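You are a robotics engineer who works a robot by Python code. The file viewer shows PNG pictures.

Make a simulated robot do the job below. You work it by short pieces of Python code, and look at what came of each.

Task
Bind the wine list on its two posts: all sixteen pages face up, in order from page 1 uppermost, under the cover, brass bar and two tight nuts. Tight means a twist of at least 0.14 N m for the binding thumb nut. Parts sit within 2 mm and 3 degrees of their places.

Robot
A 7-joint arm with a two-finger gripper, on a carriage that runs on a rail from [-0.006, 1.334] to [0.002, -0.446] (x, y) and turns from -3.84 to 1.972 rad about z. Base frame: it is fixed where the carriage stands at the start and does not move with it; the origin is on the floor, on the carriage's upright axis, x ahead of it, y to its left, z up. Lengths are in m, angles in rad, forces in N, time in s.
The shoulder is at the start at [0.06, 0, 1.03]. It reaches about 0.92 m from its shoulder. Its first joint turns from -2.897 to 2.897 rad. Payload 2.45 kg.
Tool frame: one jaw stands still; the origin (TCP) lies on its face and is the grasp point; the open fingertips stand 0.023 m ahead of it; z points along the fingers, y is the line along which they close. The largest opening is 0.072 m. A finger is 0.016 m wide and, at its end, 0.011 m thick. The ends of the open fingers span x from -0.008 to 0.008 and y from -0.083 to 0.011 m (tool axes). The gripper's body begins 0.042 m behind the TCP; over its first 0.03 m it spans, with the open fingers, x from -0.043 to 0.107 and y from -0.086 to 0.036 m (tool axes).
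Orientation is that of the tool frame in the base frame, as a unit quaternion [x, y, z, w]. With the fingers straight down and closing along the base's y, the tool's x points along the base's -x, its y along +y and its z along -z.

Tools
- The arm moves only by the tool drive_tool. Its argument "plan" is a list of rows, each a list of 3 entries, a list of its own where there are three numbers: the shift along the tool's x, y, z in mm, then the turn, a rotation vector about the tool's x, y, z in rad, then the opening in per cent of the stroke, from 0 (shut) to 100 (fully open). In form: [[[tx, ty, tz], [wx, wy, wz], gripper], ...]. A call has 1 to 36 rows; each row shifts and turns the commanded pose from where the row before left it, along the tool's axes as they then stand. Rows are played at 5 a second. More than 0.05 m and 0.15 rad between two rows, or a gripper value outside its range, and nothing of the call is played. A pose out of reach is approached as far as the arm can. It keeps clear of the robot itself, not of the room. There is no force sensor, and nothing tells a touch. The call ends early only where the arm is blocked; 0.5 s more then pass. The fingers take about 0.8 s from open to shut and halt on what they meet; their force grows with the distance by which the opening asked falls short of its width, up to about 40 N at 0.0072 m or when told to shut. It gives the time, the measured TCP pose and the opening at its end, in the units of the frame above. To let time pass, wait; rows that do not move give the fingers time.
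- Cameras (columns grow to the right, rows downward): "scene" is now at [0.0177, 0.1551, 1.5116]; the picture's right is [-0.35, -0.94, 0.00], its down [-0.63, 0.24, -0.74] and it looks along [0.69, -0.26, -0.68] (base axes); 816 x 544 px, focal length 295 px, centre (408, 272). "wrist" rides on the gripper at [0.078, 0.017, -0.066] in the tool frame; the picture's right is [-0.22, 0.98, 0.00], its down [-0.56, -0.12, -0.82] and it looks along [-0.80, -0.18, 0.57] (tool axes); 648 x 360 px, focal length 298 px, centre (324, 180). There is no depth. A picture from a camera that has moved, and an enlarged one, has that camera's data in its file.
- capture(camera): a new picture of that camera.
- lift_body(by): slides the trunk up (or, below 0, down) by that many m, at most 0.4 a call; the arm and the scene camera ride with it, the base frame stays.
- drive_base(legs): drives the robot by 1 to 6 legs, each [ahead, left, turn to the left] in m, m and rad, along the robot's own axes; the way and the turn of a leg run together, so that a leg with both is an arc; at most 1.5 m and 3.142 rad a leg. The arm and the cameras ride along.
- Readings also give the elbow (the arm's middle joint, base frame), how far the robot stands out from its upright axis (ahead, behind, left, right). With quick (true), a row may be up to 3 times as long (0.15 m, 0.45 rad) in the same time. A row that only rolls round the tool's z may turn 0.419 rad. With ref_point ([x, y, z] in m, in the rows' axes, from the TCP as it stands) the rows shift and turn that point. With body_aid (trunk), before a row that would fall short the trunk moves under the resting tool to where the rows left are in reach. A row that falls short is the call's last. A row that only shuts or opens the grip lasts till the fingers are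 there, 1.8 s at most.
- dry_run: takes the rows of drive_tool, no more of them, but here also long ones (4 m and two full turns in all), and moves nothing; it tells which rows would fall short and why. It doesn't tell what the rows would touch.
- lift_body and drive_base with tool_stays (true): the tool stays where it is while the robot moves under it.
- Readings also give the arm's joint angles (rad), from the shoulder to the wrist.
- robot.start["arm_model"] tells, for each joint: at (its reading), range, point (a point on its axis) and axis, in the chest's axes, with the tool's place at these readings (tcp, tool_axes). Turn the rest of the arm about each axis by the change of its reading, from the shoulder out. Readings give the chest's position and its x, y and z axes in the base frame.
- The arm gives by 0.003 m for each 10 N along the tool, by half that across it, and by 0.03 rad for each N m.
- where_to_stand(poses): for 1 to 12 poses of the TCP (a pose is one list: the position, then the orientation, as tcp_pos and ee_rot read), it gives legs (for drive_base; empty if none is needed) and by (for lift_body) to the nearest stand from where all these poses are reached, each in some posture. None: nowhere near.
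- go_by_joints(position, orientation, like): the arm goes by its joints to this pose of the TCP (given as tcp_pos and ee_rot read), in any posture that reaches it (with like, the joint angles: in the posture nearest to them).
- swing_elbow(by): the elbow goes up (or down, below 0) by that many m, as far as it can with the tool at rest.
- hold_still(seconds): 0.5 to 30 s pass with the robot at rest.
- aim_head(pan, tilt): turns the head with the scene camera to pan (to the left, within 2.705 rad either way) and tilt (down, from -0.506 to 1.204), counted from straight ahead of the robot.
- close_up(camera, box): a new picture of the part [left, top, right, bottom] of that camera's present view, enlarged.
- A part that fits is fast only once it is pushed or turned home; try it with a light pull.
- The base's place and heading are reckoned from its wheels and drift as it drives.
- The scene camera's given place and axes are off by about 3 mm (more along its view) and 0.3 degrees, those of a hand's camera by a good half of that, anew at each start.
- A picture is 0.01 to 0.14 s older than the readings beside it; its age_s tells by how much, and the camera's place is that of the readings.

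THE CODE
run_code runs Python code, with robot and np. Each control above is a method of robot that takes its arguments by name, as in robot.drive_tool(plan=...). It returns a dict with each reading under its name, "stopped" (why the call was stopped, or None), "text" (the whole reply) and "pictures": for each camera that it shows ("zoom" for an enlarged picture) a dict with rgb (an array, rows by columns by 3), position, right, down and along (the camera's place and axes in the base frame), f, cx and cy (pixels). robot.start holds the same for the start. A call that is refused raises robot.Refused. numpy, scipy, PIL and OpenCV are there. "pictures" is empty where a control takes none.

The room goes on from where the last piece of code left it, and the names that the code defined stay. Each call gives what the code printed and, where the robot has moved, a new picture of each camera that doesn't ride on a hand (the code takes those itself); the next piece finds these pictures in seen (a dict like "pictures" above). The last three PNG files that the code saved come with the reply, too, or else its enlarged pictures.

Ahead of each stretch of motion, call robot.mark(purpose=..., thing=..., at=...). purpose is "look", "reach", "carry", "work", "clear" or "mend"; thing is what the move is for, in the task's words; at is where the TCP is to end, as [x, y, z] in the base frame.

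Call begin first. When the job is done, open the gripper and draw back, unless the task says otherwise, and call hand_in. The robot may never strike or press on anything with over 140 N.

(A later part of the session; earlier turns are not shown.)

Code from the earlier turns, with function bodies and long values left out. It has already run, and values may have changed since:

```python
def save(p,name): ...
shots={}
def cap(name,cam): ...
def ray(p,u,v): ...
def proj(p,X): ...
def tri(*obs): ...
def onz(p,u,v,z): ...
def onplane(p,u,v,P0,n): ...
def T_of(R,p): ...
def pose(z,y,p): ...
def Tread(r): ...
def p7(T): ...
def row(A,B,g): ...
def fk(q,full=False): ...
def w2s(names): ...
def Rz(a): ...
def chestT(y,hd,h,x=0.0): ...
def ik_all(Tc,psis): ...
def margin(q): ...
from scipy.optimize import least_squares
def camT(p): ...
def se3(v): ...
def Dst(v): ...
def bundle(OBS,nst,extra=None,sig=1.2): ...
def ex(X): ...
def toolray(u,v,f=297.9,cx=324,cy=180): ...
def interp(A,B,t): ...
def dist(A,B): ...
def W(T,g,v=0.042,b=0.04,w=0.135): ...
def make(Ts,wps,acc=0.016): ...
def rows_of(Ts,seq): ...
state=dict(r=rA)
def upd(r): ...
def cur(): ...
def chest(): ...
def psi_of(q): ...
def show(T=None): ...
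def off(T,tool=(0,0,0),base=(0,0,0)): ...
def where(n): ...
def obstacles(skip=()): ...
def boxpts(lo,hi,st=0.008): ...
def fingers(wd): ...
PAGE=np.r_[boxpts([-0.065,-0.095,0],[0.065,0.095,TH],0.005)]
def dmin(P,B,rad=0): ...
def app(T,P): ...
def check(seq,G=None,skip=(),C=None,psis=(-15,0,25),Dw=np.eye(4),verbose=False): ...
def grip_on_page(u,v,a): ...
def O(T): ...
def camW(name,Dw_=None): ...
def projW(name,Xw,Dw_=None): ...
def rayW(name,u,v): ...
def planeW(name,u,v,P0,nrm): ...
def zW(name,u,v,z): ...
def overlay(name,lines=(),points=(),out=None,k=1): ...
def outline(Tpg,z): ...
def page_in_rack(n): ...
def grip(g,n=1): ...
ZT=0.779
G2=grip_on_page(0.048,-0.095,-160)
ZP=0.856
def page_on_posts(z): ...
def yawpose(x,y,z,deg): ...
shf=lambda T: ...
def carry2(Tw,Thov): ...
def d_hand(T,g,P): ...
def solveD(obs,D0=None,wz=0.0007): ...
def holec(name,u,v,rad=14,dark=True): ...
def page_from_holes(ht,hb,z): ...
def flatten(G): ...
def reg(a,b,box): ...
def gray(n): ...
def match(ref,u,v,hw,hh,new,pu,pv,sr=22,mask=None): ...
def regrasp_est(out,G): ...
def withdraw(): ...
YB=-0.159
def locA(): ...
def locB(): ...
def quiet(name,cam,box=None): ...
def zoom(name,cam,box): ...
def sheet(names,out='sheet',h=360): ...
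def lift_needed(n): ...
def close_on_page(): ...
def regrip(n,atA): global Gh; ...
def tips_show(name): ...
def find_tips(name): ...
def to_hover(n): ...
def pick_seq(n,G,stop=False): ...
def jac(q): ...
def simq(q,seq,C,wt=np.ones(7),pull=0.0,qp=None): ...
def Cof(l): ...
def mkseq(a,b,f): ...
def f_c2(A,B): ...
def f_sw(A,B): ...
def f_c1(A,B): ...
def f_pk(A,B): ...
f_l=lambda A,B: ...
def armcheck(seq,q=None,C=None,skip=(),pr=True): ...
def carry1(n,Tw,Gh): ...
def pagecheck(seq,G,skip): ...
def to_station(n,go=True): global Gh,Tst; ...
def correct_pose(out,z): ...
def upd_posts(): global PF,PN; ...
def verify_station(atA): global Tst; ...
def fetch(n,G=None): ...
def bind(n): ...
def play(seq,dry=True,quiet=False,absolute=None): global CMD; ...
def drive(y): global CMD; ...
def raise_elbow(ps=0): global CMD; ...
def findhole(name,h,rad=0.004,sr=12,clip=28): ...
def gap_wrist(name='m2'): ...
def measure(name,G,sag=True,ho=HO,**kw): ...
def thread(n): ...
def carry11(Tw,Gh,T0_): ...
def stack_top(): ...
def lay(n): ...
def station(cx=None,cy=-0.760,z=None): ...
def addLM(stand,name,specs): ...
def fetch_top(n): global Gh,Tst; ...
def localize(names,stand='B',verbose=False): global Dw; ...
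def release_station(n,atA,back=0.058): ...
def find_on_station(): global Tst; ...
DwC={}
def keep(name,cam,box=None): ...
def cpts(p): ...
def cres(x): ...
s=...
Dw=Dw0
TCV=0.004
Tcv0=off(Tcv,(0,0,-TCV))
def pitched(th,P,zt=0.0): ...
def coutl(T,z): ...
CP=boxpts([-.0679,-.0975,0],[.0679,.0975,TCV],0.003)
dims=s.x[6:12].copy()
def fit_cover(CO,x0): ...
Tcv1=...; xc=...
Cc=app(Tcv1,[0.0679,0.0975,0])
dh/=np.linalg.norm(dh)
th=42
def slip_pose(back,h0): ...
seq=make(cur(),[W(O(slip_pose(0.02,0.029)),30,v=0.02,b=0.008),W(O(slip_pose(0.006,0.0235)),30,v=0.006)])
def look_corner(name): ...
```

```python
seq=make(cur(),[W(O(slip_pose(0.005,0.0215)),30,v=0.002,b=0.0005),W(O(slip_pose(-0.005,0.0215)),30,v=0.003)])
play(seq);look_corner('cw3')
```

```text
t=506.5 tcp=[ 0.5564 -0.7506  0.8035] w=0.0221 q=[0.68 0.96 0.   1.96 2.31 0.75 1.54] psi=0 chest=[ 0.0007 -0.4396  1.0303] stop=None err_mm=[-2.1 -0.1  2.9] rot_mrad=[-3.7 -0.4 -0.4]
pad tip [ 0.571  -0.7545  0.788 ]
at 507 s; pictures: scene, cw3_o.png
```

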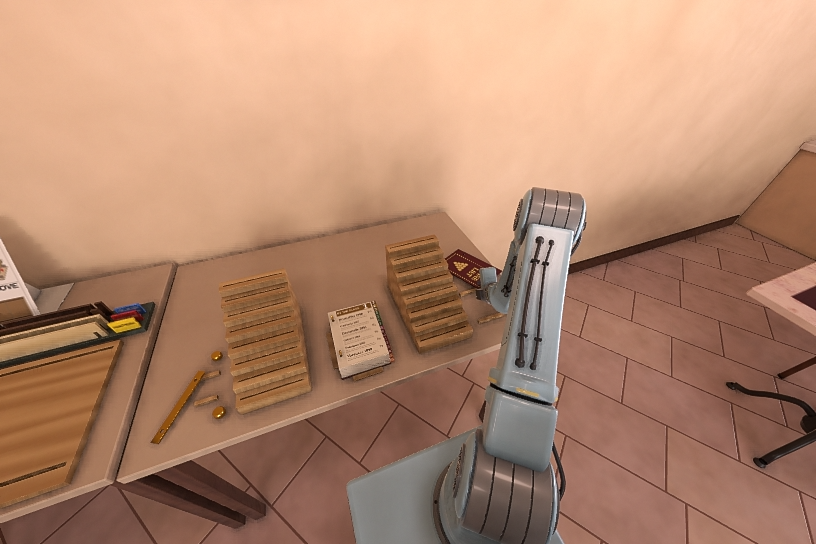

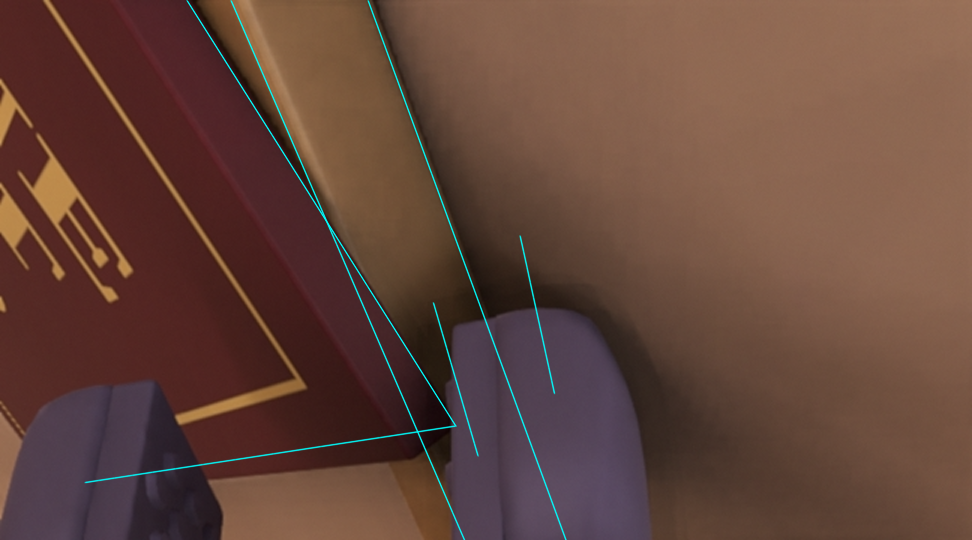

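```python
r=upd(robot.drive_tool(plan=[row(cur(),off(cur(),base=(0,0,0.002)),30),[[0,0,0],[0,0,0],0]]));show()
CMD=cur();look_corner('cw4')
robot.mark(purpose='carry',thing='cover, to the table edge for a regrip at its foot',at=[0.31,-0.87,0.80])
play(make(cur(),[W(off(cur(),base=(-0.002,0,0.015)),0,v=0.004)]))
keep('cw5','wrist',[220,0,480,170]);keep('cs5','scene',[425,230,525,310]);sheet(['cw5','cs5'])
```

```text
t=507.4 tcp=[ 0.5584 -0.7518  0.8046] w=0.0082 q=[0.67 0.96 0.   1.96 2.32 0.76 1.54] psi=0 chest=[ 0.0011 -0.4398  1.0303] stop=None
pad tip [ 0.5731 -0.7558  0.7892]
t=508.7 tcp=[ 0.5578 -0.7513  0.8163] w=0.008 q=[0.68 0.93 0.01 1.97 2.31 0.74 1.56] psi=0 chest=[ 0.0013 -0.4391  1.0315] stop=None err_mm=[ 1.4  0.5 -3.3] rot_mrad=[ 1.8 -0.9 -0.5]
at 509 s; pictures: scene, cw4_o.png, sheet.png
```

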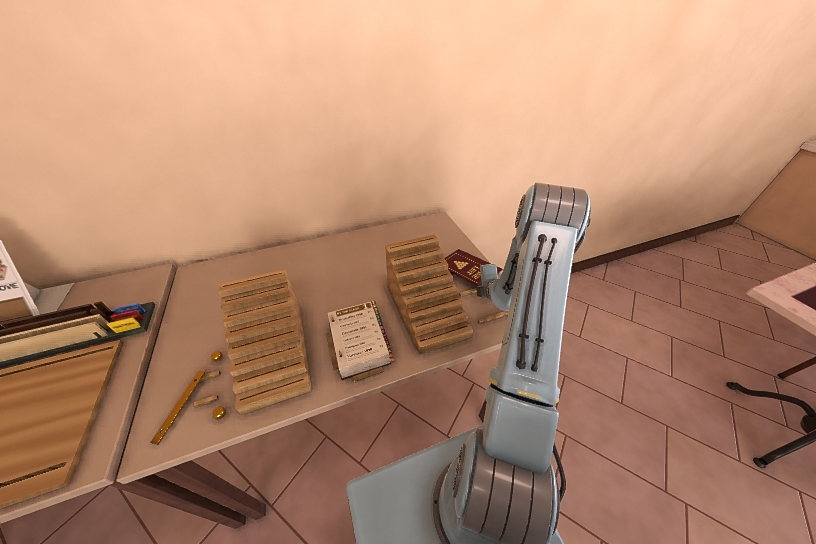

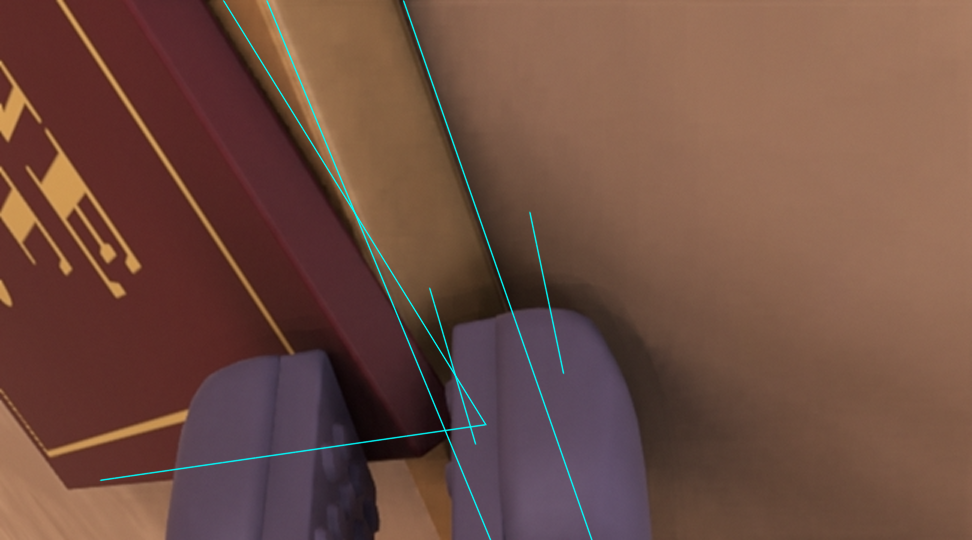

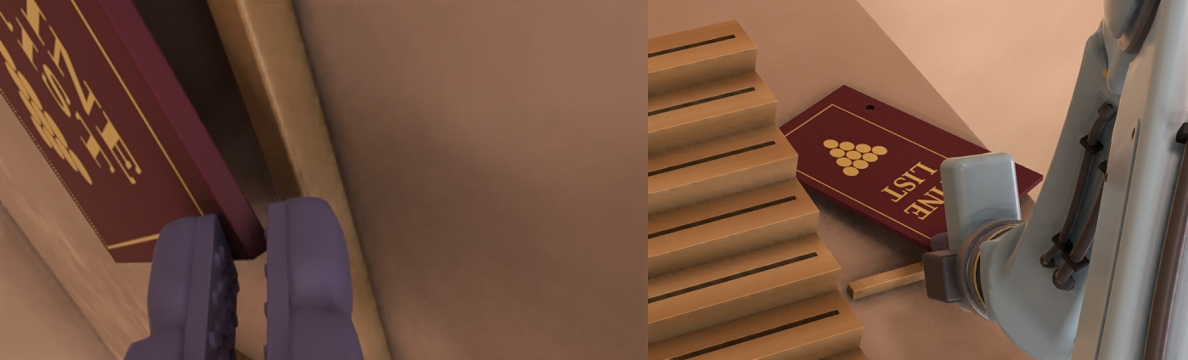

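```python
Tw=Dw@cur();ZC=0.019;C0=app(Tw,[0,0,ZC]);print(C0)
def cpose(x,h,thd): return pitched(thd,[x,-0.755,ZT+h],ZC)
robot.mark(purpose='carry',thing='cover, slid to the table edge',at=list(O(cpose(0.325,-0.004,30))[:3,3]))
seq=make(cur(),[W(O(cpose(0.555,0.028,42)),0,v=0.01,b=0.005),W(O(cpose(0.44,0.028,42)),0,v=0.018,b=0.01),W(O(cpose(0.415,0.019,39)),0,v=0.012)],acc=0.006)
armcheck(seq);play(seq,absolute=False)
keep('cw6','wrist',[220,0,480,170]);keep('cs6','scene',[425,255,561,345]);sheet(['cw6','cs6'])
```

```text
[ 0.5695 -0.7548  0.8036]
arm {'upper': (0.345, 'table', 0), 'elbow': (0.348, 'stepR3', 0), 'fore': (0.093, 'stepR1', 0), 'wrist': (0.053, 'strip', 0)} joint margin 0.24 psi 0 -> -2
t=511.6 tcp=[ 0.4014 -0.7521  0.8122] w=0.008 q=[ 0.94  0.9  -0.04  2.33  2.06  1.14  1.21] psi=-2 chest=[ 0.0013 -0.4389  1.032 ] stop=None err_mm=[-1.3 -0.4  2.1] rot_mrad=[ 2.4 -3.7  5.2]
at 512 s; pictures: scene, sheet.png
```

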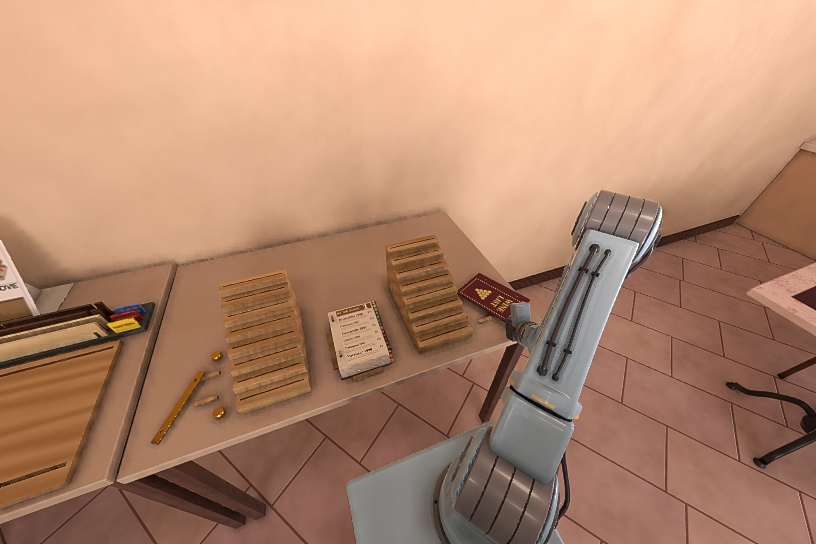

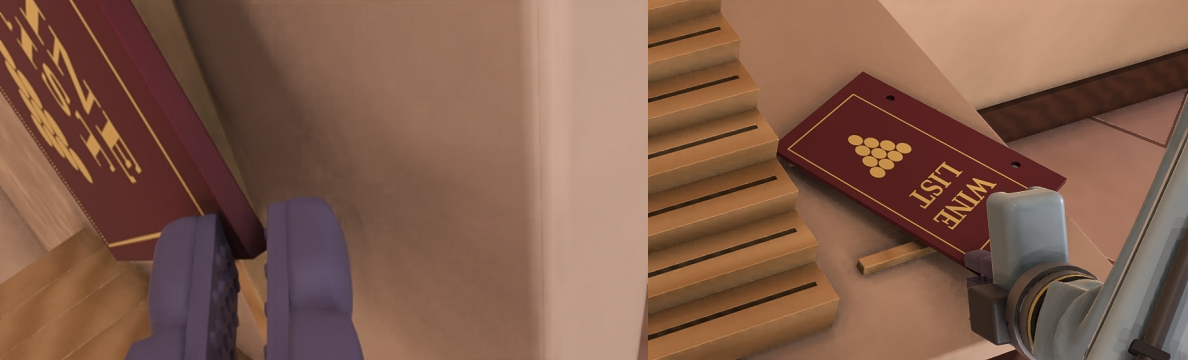

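```python
seq=make(cur(),[W(O(cpose(0.368,0.0155,37)),0,v=0.012,b=0.005),W(O(cpose(0.345,0.005,33)),0,v=0.008,b=0.005),W(O(cpose(0.329,-0.0035,30)),0,v=0.006)],acc=0.005)
armcheck(seq);play(seq,absolute=False);print(app(Dw@cur(),[0,0,ZC]))
keep('cw7','wrist',[220,0,480,170]);keep('cs7','scene',[445,270,581,360]);sheet(['cw7','cs7'])
```

```text
arm {'upper': (0.358, 'table', 0), 'elbow': (0.376, 'table', 11), 'fore': (0.138, 'table', 0), 'wrist': (0.071, 'table', 0)} joint margin 0.15 psi -2 -> -1
t=514.2 tcp=[ 0.3153 -0.7515  0.7871] w=0.0081 q=[ 1.21  1.06 -0.03  2.42  1.78  1.48  0.84] psi=-2 chest=[ 0.0013 -0.4391  1.032 ] stop=None err_mm=[0.2 0.  2. ] rot_mrad=[-1.7  2.5 -4.1]
[ 0.3292 -0.7551  0.7774]
at 514 s; pictures: scene, sheet.png
```

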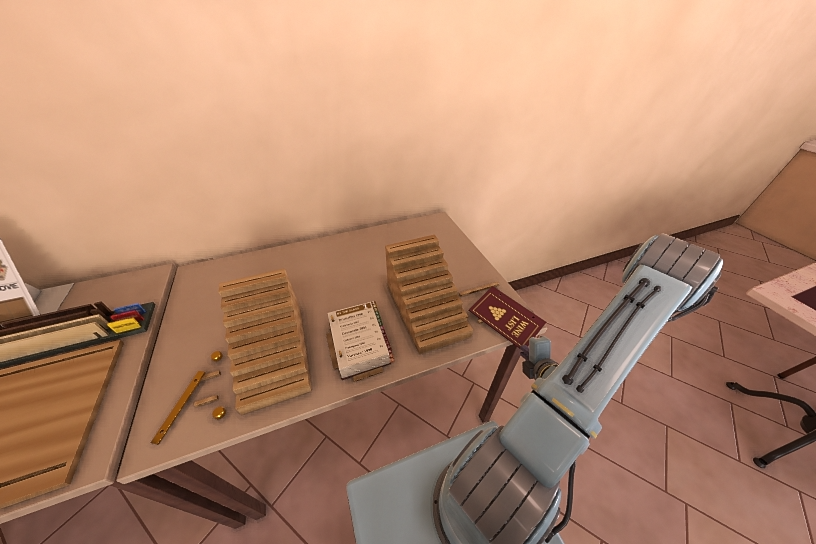

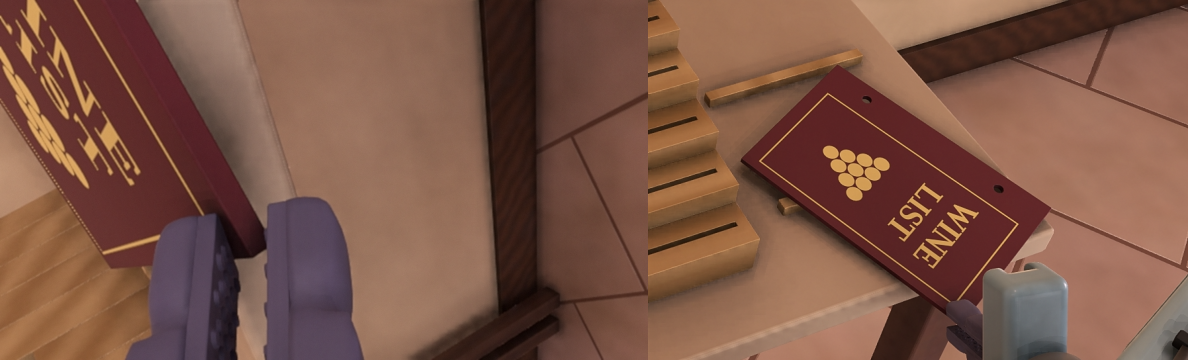

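```python
robot.mark(purpose='reach',thing='cover, for a full grip on its corner',at=list(O(cpose(0.345,-0.005,-6))[:3,3]))
T=cur();seq=[(T,24),(T,24)]+make(T,[W(O(cpose(0.327,-0.012,29)),24,v=0.004,b=0.002),W(O(cpose(0.319,-0.012,-6.5)),24,v=0.01)])
armcheck(seq);play(seq,absolute=False)
locA();keep('cw8','wrist',[220,0,480,170]);keep('cs8','scene',[455,275,565,360]);save(shots['cw8'],'cw8.png');save(shots['cs8'],'cs8.png')
```

```text
arm {'upper': (0.356, 'table', 5), 'elbow': (0.339, 'table', 9), 'fore': (0.185, 'table', 3), 'wrist': (0.117, 'table', 4)} joint margin 0.15 psi -2 -> 20
t=517.1 tcp=[ 0.3009 -0.7501  0.764 ] w=0.0177 q=[1.63 1.46 0.25 2.21 1.18 1.83 0.44] psi=20 chest=[ 0.0016 -0.4408  1.029 ] stop=None err_mm=[-1.8  1.  -1. ] rot_mrad=[-4.9 10.5  1.7]
loc n=6 D=[-1.71 -0.33 -1.28  0.09] maxres=0.87
at 517 s; pictures: scene, cw8.png, cs8.png
```

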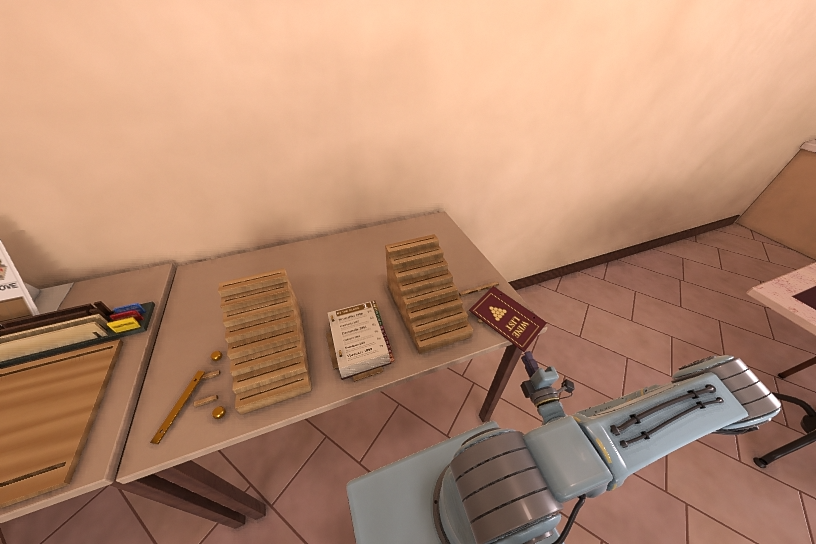

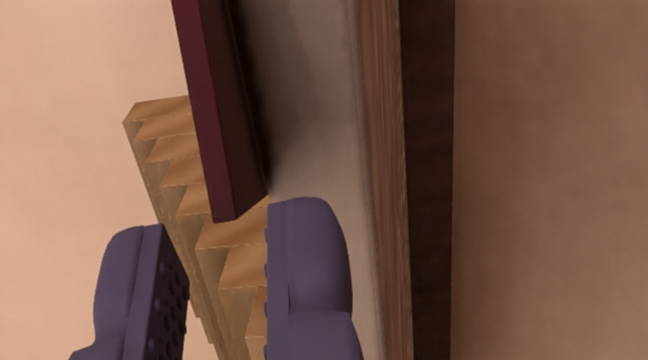

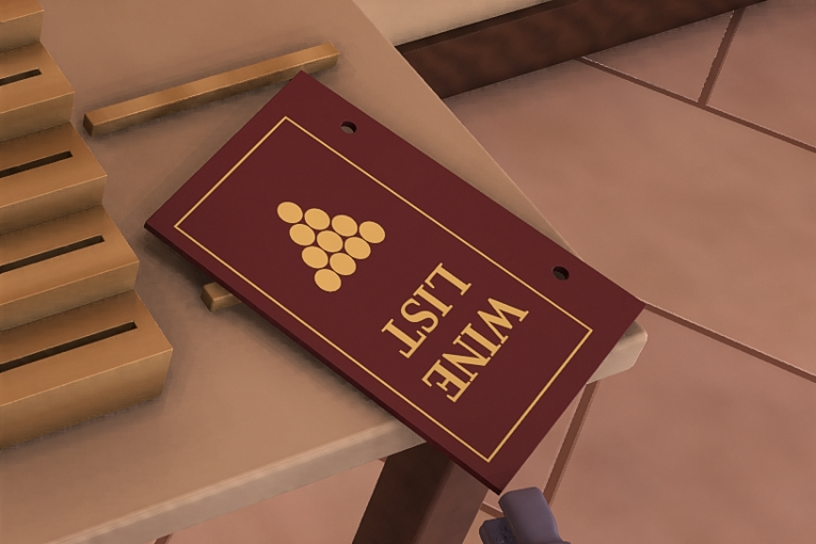

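```python
def fit_cover(CO,x0):
    P=cpts(dims)
    def res(x):
        T=se3(x[:6]);o=[]
        for i,(n,d) in enumerate(CO.items()):
            for k,uv in d.items(): o+=list(projW(n,app(T,[*P[k],0])+x[6+3*i:9+3*i],DwC[n])-uv)
        return np.r_[o,x[6:]/0.0008]
    r_=least_squares(res,np.r_[x0,np.zeros(3*len(CO))],x_scale=1e-3);T=se3(r_.x[:6])
    print('rms',np.sqrt(np.mean(r_.fun**2)).round(2),(r_.x[6:]*1000).round(1),'normal',T[:3,2],'v',T[:3,1],'centre',T[:3,3])
    for k in('TL','TR','BL','BR'): print(k,app(T,[*P[k],-TCV]))
    return off(T,(0,0,-TCV)),r_.x[:6]
Tcv2,xc=fit_cover({'cs8':dict(TL=(645,305),TR=(500,490),BL=(302,70),BR=(145,224),hT=(561,273),hB=(348.5,127),fTL=(592,331),fTR=(488,461),fBL=(286,117),fBR=(175,226)),'cw8':dict(TR=(214,223))},xc+[-0.24,0,0,0,0,0])
ac=-35;zc=np.array([np.sin(np.radians(ac)),-np.cos(np.radians(ac))]);GC=grip_on_page(0.0679+0.007*zc[0],0.0975+0.007*zc[1],ac)
Tg=Tcv2@GC;print(Tg[:3,3],Tg[:3,2],(np.linalg.inv(Dw@cur())@Tg)[:3,3])
seq=make(cur(),[W(O(off(Tg,(0,0.005,-0.032))),24,v=0.006,b=0.002),W(O(off(Tg,(0,0.004,-0.001))),24,v=0.012,b=0.002),W(O(off(Tg,(0,0.0,0))),24,v=0.004)])
check(seq,Dw=Dw,psis=(20,));play(seq);keep('cw9','wrist',[220,0,480,170]);grip(0)
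Gcv=flatten(np.linalg.inv(Dw@cur())@Tcv2);sheet(['cw9'])
```

```text
rms 0.5 [-0.2  0.5 -0.3  0.2 -0.5  0.3] normal [-0.117   0.0005  0.9931] v [-0.9003 -0.4222 -0.1059] centre [ 0.4435 -0.7731  0.794 ]
TL [ 0.3847 -0.8759  0.783 ]
TR [ 0.3277 -0.7527  0.7763]
BL [ 0.5603 -0.7935  0.8037]
BR [ 0.5033 -0.6704  0.7969]
[ 0.3346 -0.754   0.7771] [ 0.9779 -0.1741  0.1153] [-0.0027 -0.0092  0.0372]
5 rows {'body': (0.0699, 'table', 4), 'fingers': (0.0149, 'table', 4), 'wrist': (0.1027, 'table', 4), 'joint': (0.3474, None, 0), 'arm': (0.158, 'table', 4)}
t=518.5 tcp=[ 0.3373 -0.7539  0.7771] w=0.0177 q=[1.56 1.44 0.3  2.2  1.26 1.85 0.46] psi=23 chest=[ 0.0016 -0.4407  1.029 ] stop=None err_mm=[ 0.4 -0.7  0.1] rot_mrad=[ 2.6 -6.4  0.4]
t=519.3 tcp=[ 0.3373 -0.754   0.7768] w=0.005 q=[1.56 1.44 0.3  2.2  1.27 1.85 0.46] psi=23 chest=[ 0.0016 -0.4408  1.029 ] stop=None
at 519 s; pictures: scene, sheet.png
```

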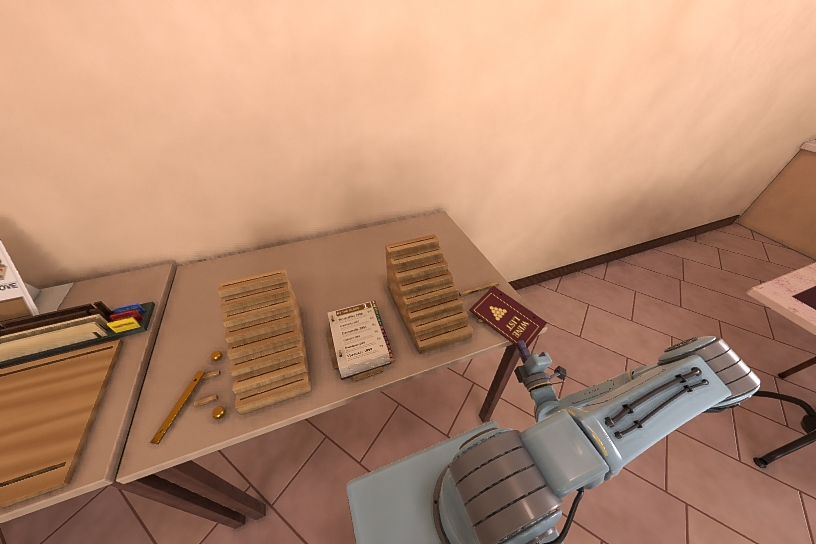

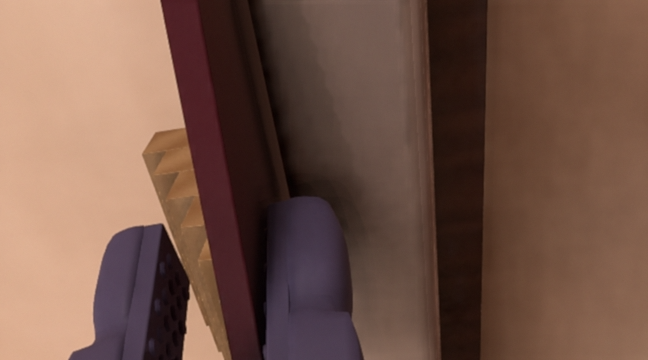

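```python
COV=boxpts([-.068,-.0975,0],[.068,.0975,TCV],0.005)
Gi=np.linalg.inv(Gcv);Tw=Dw@cur();S_=station(cx=0.3865,cy=-0.766,z=ZT+0.018)
c0=Tw@Gcv;v=c0[:3,1].copy();v[2]=0;v/=np.linalg.norm(v);c1=T_of(np.c_[np.cross(v,[0,0,1]),v,[0,0,1]],[0.44,-0.778,ZT+0.036])
c2=interp(c1,S_,0.55);c2[:3,3]=[0.405,-0.785,ZT+0.034]
seq=make(cur(),[W(O(off(c0,base=(0,0,0.012))@Gi),0,v=0.008,b=0.004),W(O(c1@Gi),0,v=0.015,b=0.015),W(O(c2@Gi),0,v=0.03,w=0.11,b=0.04),W(O(S_@Gi),0,v=0.03,w=0.11)],acc=0.008)
B=obstacles();print([(round(float(d),3),k) for d,k in (dmin(app(Dw@T@Gcv,COV),B) for T,g in seq)]);armcheck(seq)
robot.mark(purpose='carry',thing='cover, to the table edge for a regrip at its foot',at=list(seq[-1][0][:3,3]))
play(seq);locA();keep('cw10','wrist',[220,0,480,170]);keep('cs10','scene',[455,285,565,370])
Tc=Dw@cur()@Gcv;overlay('cw10',[coutl(Tc,0),coutl(Tc,TCV),[[0.375,-0.873,ZT],[0.375,0.2,ZT]]],k=1.3);overlay('cs10',[coutl(Tc,TCV)])
```

```text
[(0.009, 'table'), (0.017, 'table'), (0.022, 'strip'), (0.028, 'strip'), (0.026, 'stepR1'), (0.022, 'stepR1'), (0.02, 'stepR0'), (0.02, 'stepR0'), (0.025, 'stepR0'), (0.025, 'strip'), (0.022, 'strip'), (0.019, 'strip'), (0.015, 'strip'), (0.013, 'strip'), (0.011, 'strip'), (0.011, 'strip')]
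arm {'upper': (0.318, 'table', 15), 'elbow': (0.298, 'table', 15), 'fore': (0.154, 'table', 15), 'wrist': (0.088, 'table', 15)} joint margin 0.27 psi 23 -> 14
t=523.0 tcp=[ 0.3248 -0.8565  0.7956] w=0.005 q=[1.42 1.4  0.22 1.28 0.03 2.17 1.3 ] psi=13 chest=[ 0.0013 -0.4388  1.0314] stop=None err_mm=[-1.1  0.5 -1.3] rot_mrad=[-2.3  2.2 -4.1]
loc n=7 D=[-1.83 -0.17 -1.79  0.2 ] maxres=0.90
at 523 s; pictures: scene, cw10_o.png, cs10_o.png
```

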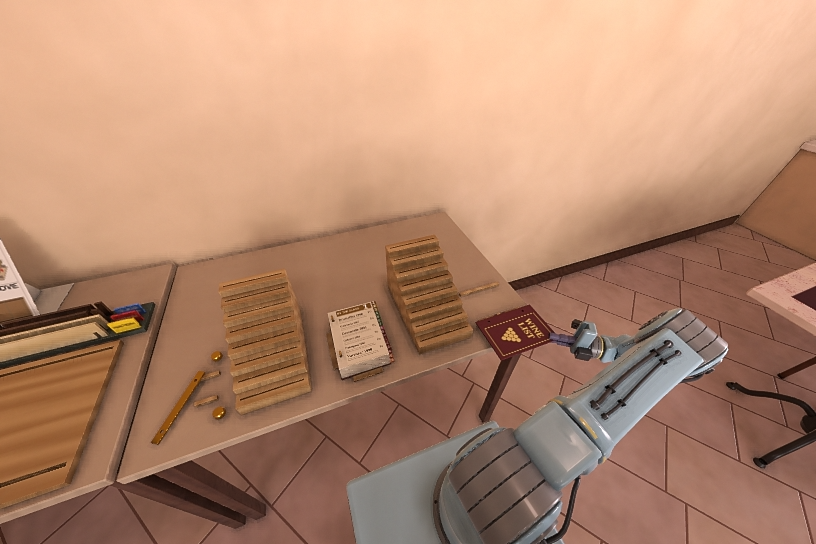

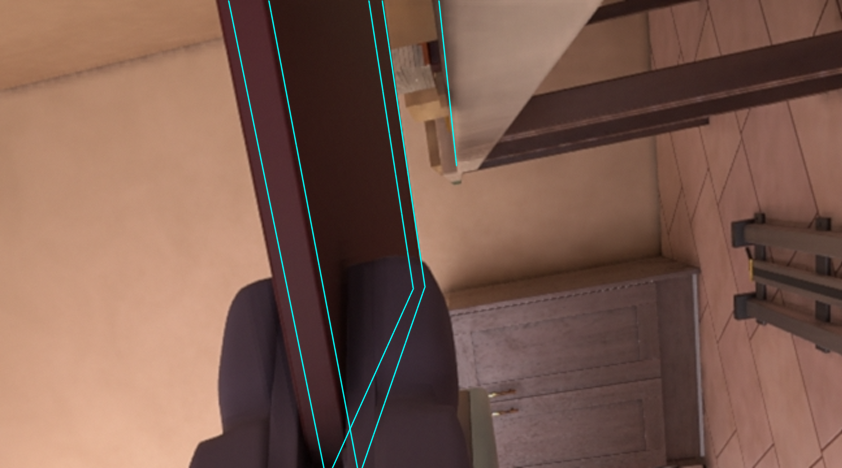

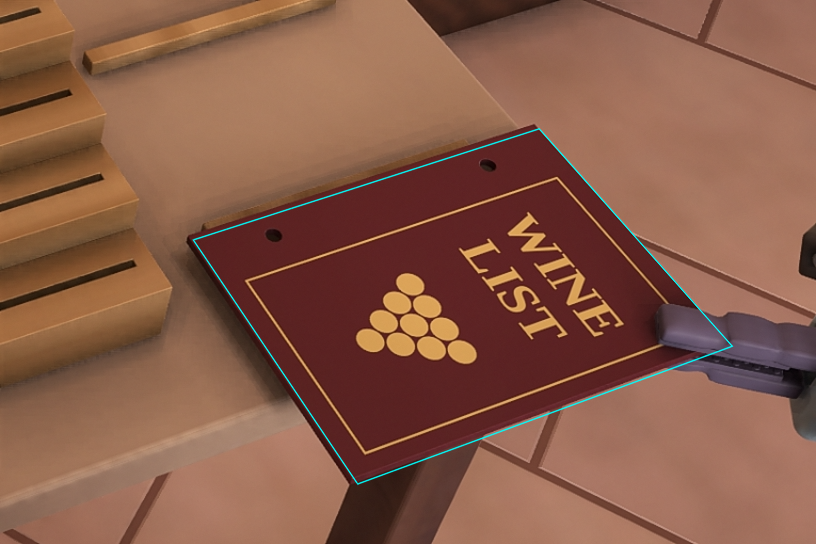

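```python
TCV=0.005;COV=boxpts([-.068,-.0975,0],[.068,.0975,TCV],0.005)
def fit_flat(name,d,z):
    P=cpts(dims);A=np.array([P[k] for k in d]);Bw=np.array([zW(name,*uv,z)[:2] for uv in d.values()])
    a=A-A.mean(0);b=Bw-Bw.mean(0);an=np.arctan2((a[:,0]*b[:,1]-a[:,1]*b[:,0]).sum(),(a*b).sum());R=Rz(an);c=Bw.mean(0)-R[:2,:2]@A.mean(0)
    print('fit res mm',(np.abs(A@R[:2,:2].T+c-Bw).max()*1000).round(1),'scale',np.sqrt((b*b).sum()/(a*a).sum()).round(4));return T_of(R,np.r_[c,z-TCV])
Tm=fit_flat('cs10',dict(TL=(535,123),BL=(187,236),BR=(354,479),hT=(488,165),hB=(274,235),fTL=(557,178),fBL=(246,281),fBR=(365,454)),Tc[2,3]+TCV);print(Tm[:3,3],Tc[:3,3],Tm[:2,1])
Gcv=flatten(np.linalg.inv(Dw@cur())@Tm);S_=station(cx=0.387,cy=-0.765,z=ZT+0.001)
play(make(cur(),[W(O(off(S_,base=(0,0,0.012))@np.linalg.inv(Gcv)),0,v=0.004,b=0.002),W(O(S_@np.linalg.inv(Gcv)),0,v=0.005)]))
locA();keep('cs11','scene',[455,285,565,370]);Tst=Dw@cur()@Gcv;print(Tst[:3,3]);overlay('cs11',[coutl(Tst,TCV)])
keep('cw11','wrist',[220,0,480,170]);sheet(['cw11'],h=260)
```

```text
fit res mm 1.0 scale 1.0034
[ 0.3872 -0.7648  0.7955] [ 0.3854 -0.7658  0.7955] [-0.0009 -1.    ]
t=524.2 tcp=[ 0.3256 -0.8563  0.7804] w=0.005 q=[1.42 1.44 0.22 1.24 0.02 2.18 1.29] psi=14 chest=[ 0.0013 -0.4388  1.0314] stop=None err_mm=[0.9 0.5 0.6] rot_mrad=[2.2 2.3 3.6]
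loc n=7 D=[-1.81 -0.06 -1.97  0.23] maxres=1.01
[ 0.3875 -0.7642  0.7807]
at 524 s; pictures: scene, cs11_o.png, sheet.png
```

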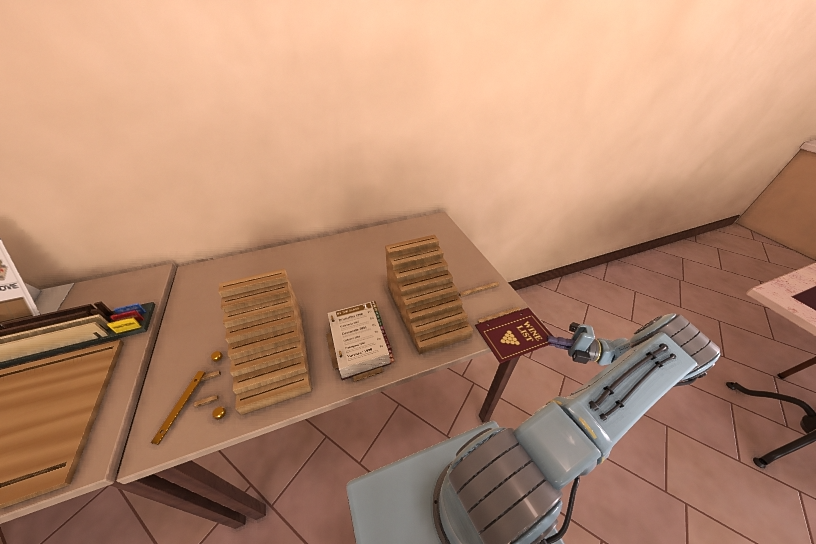

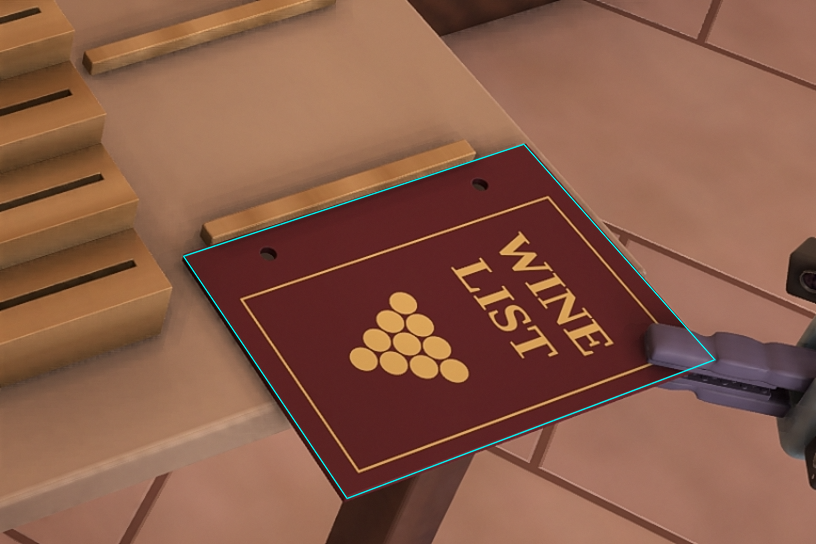

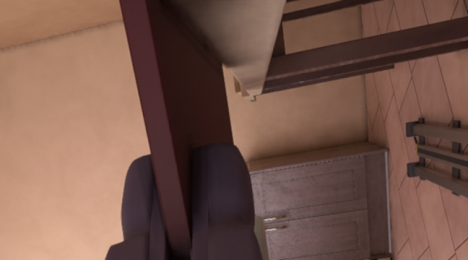

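```python
GO=22;PAGE0=PAGE;PAGE=COV
release_station(0,True,back=0.06)
robot.mark(purpose='reach',thing='cover, by its foot',at=list(O(Tst@G2)[:3,3]))
drive(YB);locB();T_=Tst.copy();T_[2,3]=ZT
HC=np.array([[-.0547,.06,TCV],[-.0547,-.06,TCV]])
f=[findhole('lb1',h,clip=18) for h in app(T_,HC)];print([((x[0]-h)*1000).round(1) for x,h in zip(f,app(T_,HC))],[x[1] for x in f])
overlay('lb1',[coutl(T_,TCV)],points=[x[0] for x in f])
```

```text
swing clearance 0.026
t=529.6 tcp=[ 0.271  -0.8733  0.7747] w=0.0161 q=[ 1.68  1.53  0.58  2.24  1.8   2.46 -0.15] psi=46 chest=[ 0.0004 -0.44    1.0296] stop=None err_mm=[0.1 1.1 0.4] rot_mrad=[2.5 1.9 3. ]
loc n=8 D=[-1.12 -0.09 -0.45  0.12] maxres=0.44
[array([ 1.3, -2.1,  0. ]), array([ 1.5, -1.7,  0. ])] [0.8455225229263306, 0.8053364753723145]
at 532 s; pictures: scene, lb1_o.png
```

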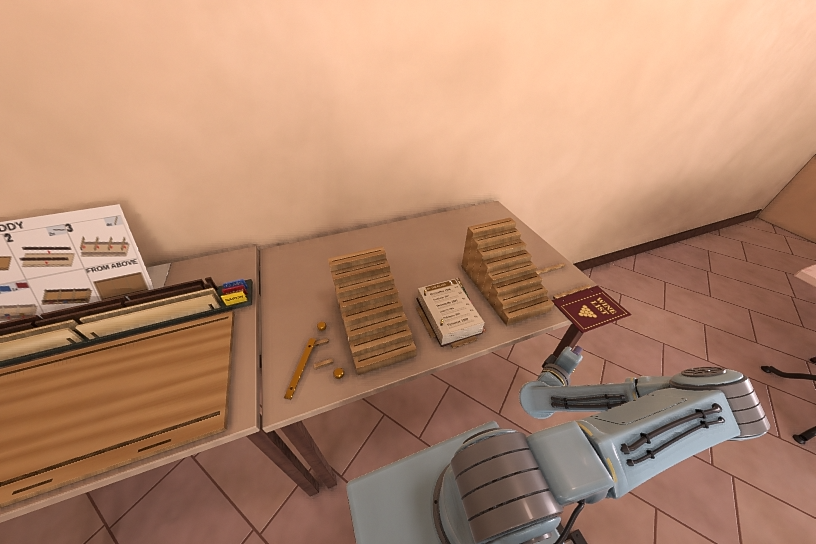

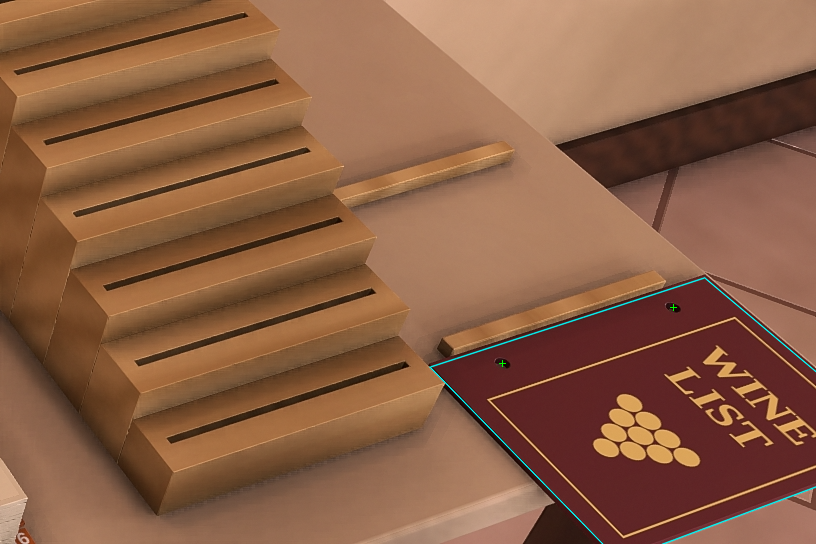

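```python
Tst=page_from_holes(f[0][0],f[1][0],ZT);T2=Tst@G2
play(make(cur(),[W(O(off(T2,(0,0.0045,-0.045))),GO,b=0.015),W(O(off(T2,(0,0.004,-0.002))),GO,v=0.015,b=0.002),W(O(off(T2,(0,-0.0002,0))),GO,v=0.004)]))
grip(0);assert 0.003<state['r']['gripper_width']<0.007
Gh=flatten(np.linalg.inv(Dw@cur())@Tst);upd_posts()
STK=0.8337;TH=TCV;HOc=np.array([[-.054,.06,TCV],[-.054,-.06,TCV]])
to_hover(0)
out=measure('m0',Gh,ho=HOc,clip=18);overlay('m0',points=out);sheet(['m2'])
```

```text
t=534.1 tcp=[ 0.3421 -0.6695  0.7796] w=0.0161 q=[1.61 1.51 0.71 1.95 2.21 2.02 0.15] psi=49 chest=[-0.0001 -0.1563  1.0303] stop=None err_mm=[-0.6  1.5  0.5] rot_mrad=[ 3.3 -2.3  3.7]
t=534.9 tcp=[ 0.3421 -0.6695  0.7799] w=0.0045 q=[1.61 1.51 0.71 1.95 2.21 2.02 0.15] psi=49 chest=[-0.0002 -0.1562  1.0303] stop=None
tips moved [([0.12, -0.05], 0.84), ([0.21, -0.1], 0.93)]
t=539.6 tcp=[ 0.423  -0.3686  0.8609] w=0.0045 q=[1.51 1.24 0.6  2.3  1.38 1.18 0.89] psi=37 chest=[-0.0001 -0.1563  1.0306] stop=None err_mm=[-1.2  2.4 -2.5] rot_mrad=[-2.3  1.6  0.7]
loc n=8 D=[-1.15 -0.36  0.28  0.25] maxres=0.95
holes-posts mm [[-0.69, 1.46], [-0.65, 1.75]] gap read/seen 3.8 4.3 vs model [[3.1, 0.3], [2.7, 0.8]] spacing 120.4 score [0.89, 0.86]
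at 540 s; pictures: scene, m0_o.png, sheet.png
```

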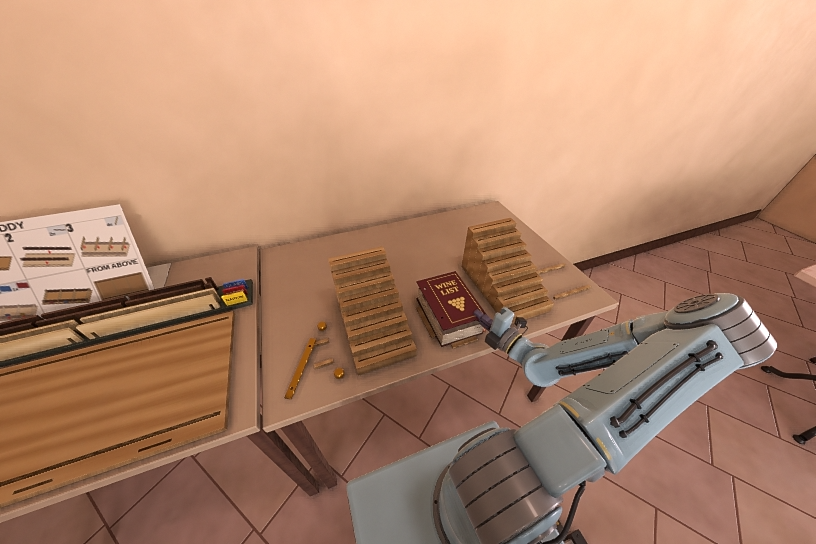

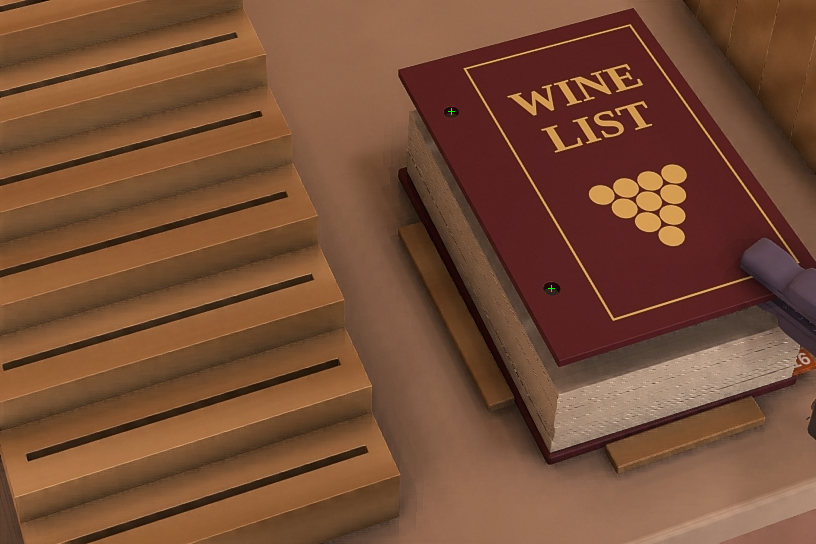

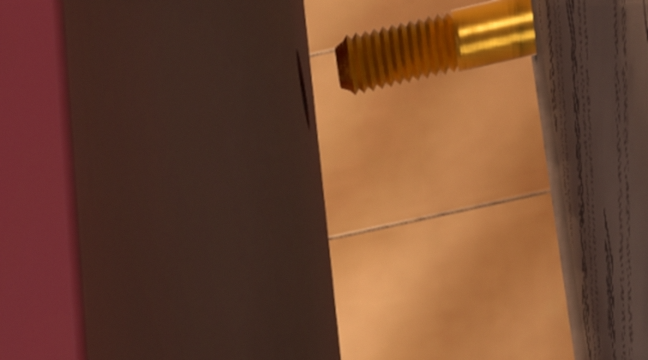

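```python
play(make(cur(),[W(O(correct_pose(out,ZP+0.0025)),0,v=0.0015,b=0.0005),W(O(correct_pose(out,ZP-0.008)),0,v=0.0025)]))
ok=tips_show('m3');keep('m5','wrist');sheet(['m3','m5'])
```

```text
t=541.2 tcp=[ 0.4246 -0.3708  0.8504] w=0.0045 q=[1.5  1.27 0.59 2.28 1.36 1.19 0.88] psi=37 chest=[-0.0001 -0.1563  1.0306] stop=None err_mm=[ 0.9 -0.6  2.1] rot_mrad=[0.8 1.2 1.2]
tip blue/red [0.14, 0.12]
at 541 s; pictures: scene, sheet.png
```

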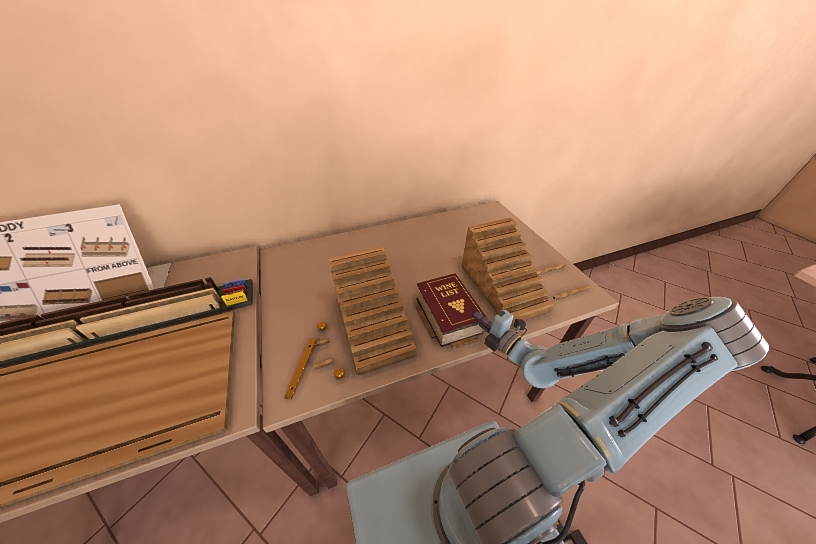

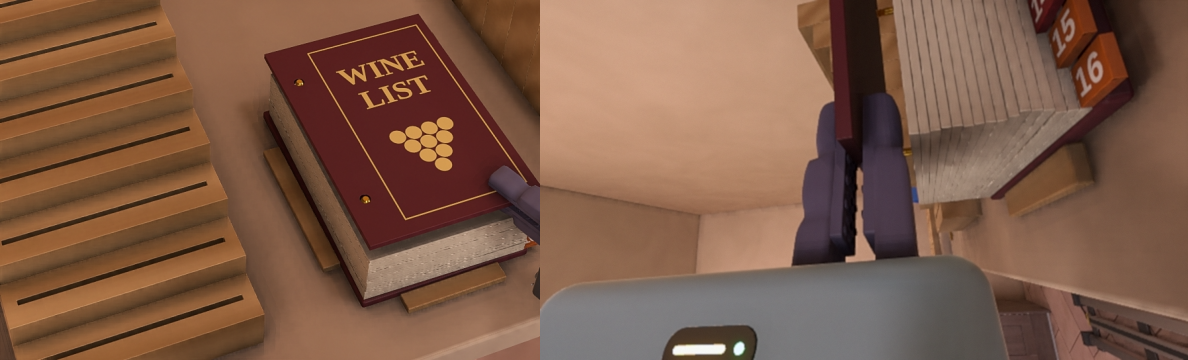

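```python
T=cur();T1=off(T,base=(0,0,-0.0015))
seq=[(T1,0),(T1,GO),(T1,GO)]+make(T1,[W(off(T1,(0,0,-0.036)),GO,v=0.012,b=0.008),W(off(T1,(0,0,-0.065),(0,0,0.02)),GO,v=0.03)])
robot.mark(purpose='clear',thing='cover',at=list(seq[-1][0][:3,3]));play(seq)
locB();keep('br0','scene',[265,305,365,415]);keep('s2','wrist',[290,0,560,190]);save(shots['br0'],'br0.png');sheet(['lb0','s2'])
```

```text
t=543.7 tcp=[ 0.3629 -0.3932  0.8696] w=0.016 q=[1.65 1.19 0.54 2.34 1.18 1.22 0.98] psi=32 chest=[ 0.0013 -0.1564  1.0281] stop=None err_mm=[-0.7  0.1  0.5] rot_mrad=[0. 0. 0.]
loc n=6 D=[-0.99 -0.76  0.8   0.05] maxres=0.31
at 544 s; pictures: scene, br0.png, sheet.png
```

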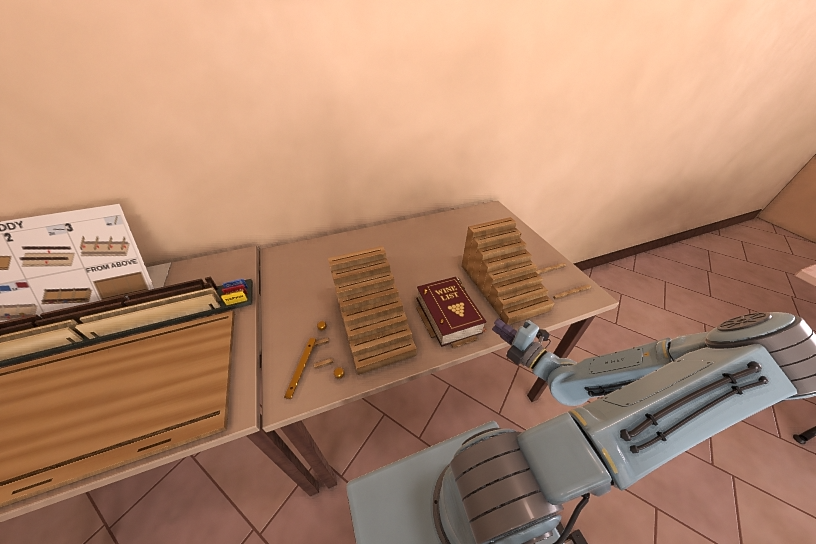

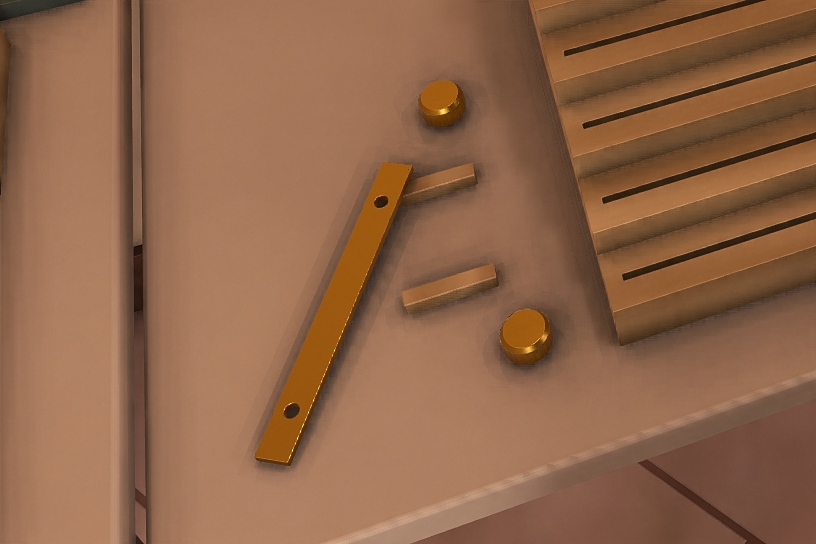

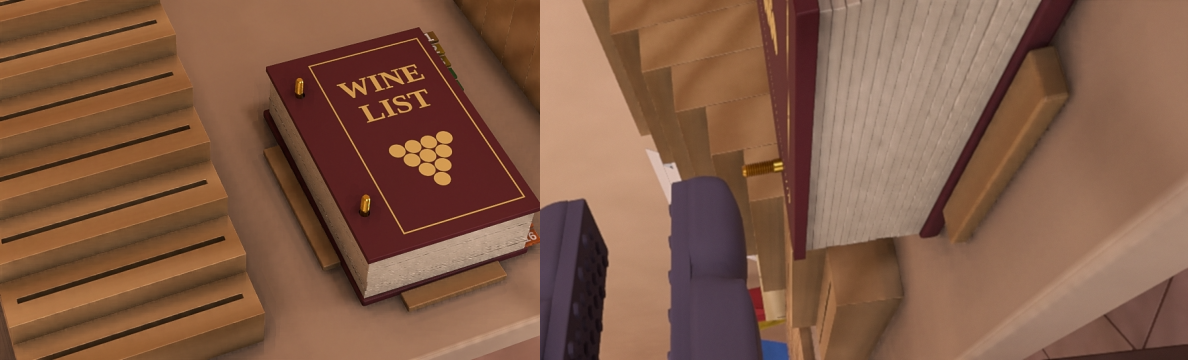

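```python
TH=0.003;PAGE=PAGE0;DwC['a0']=np.eye(4)
def triW(*obs):
    A=np.zeros((3,3));b=np.zeros(3);rs=[]
    for n,u,v in obs:
        p=shots[n];C=camW(n,DwC[n]);d=C[:3,:3]@np.array([(u-p['cx'])/p['f'],(v-p['cy'])/p['f'],1]);d/=np.linalg.norm(d);M=np.eye(3)-np.outer(d,d);A+=M;b+=M@C[:3,3];rs.append((C[:3,3],M))
    Xw=np.linalg.solve(A,b);return Xw,[round(float(np.linalg.norm(M@(Xw-c))*1000),1) for c,M in rs]
BP={}
for k,o in {'hF':[('a0',307,212),('br0',381,201.5),('cs2',231,355)],'hN':[('a0',237,445),('br0',291.5,410.5),('cs2',151,476)],
 'FL':[('a0',303,169),('br0',383,163),('cs2',240,333)],'FR':[('a0',338,171),('br0',413,165),('cs2',255,335)],'NL':[('a0',202,497),('br0',255,458),('cs2',125,500)],'NR':[('a0',243,501),('br0',290,462),('cs2',142,505)],
 'nutF':[('a0',357,92),('br0',440,95),('cs2',280,295)],'nutN':[('a0',497,349),('br0',524.5,327),('cs2',286,428)]}.items():
    BP[k],e=triW(*o);print(k,BP[k],e)
print(np.linalg.norm(BP['hF']-BP['hN']),np.linalg.norm(BP['FL']-BP['FR']),np.linalg.norm(BP['NL']-BP['NR']),np.linalg.norm(BP['FL']-BP['NL']))
keep('br1','scene',[305,315,360,390]);keep('br2','scene',[275,365,330,405]);print(shots['br1']['f'],shots['br2']['f']);sheet(['br1','br2'],h=480)
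```

```text
hF [0.5478 0.0966 0.7959] [0.3, 0.6, 0.3]
hN [0.4431 0.1554 0.788 ] [0.3, 0.6, 0.3]
FL [0.575  0.0922 0.7941] [0.6, 0.6, 0.2]
FR [0.5668 0.0762 0.7946] [0.8, 0.4, 0.7]
NL [0.427  0.1751 0.785 ] [0.5, 1.7, 2.2]
NR [0.4175 0.1587 0.7861] [0.3, 1.1, 0.7]
nutF [0.6107 0.0541 0.7965] [1.0, 0.4, 0.7]
nutN [0.4429 0.0344 0.7959] [0.9, 0.6, 0.4]
0.12035548732979573 0.01803460428400015 0.018969517864097413 0.16984932923582596
2139.3 4011.1
at 544 s; pictures: sheet.png
```

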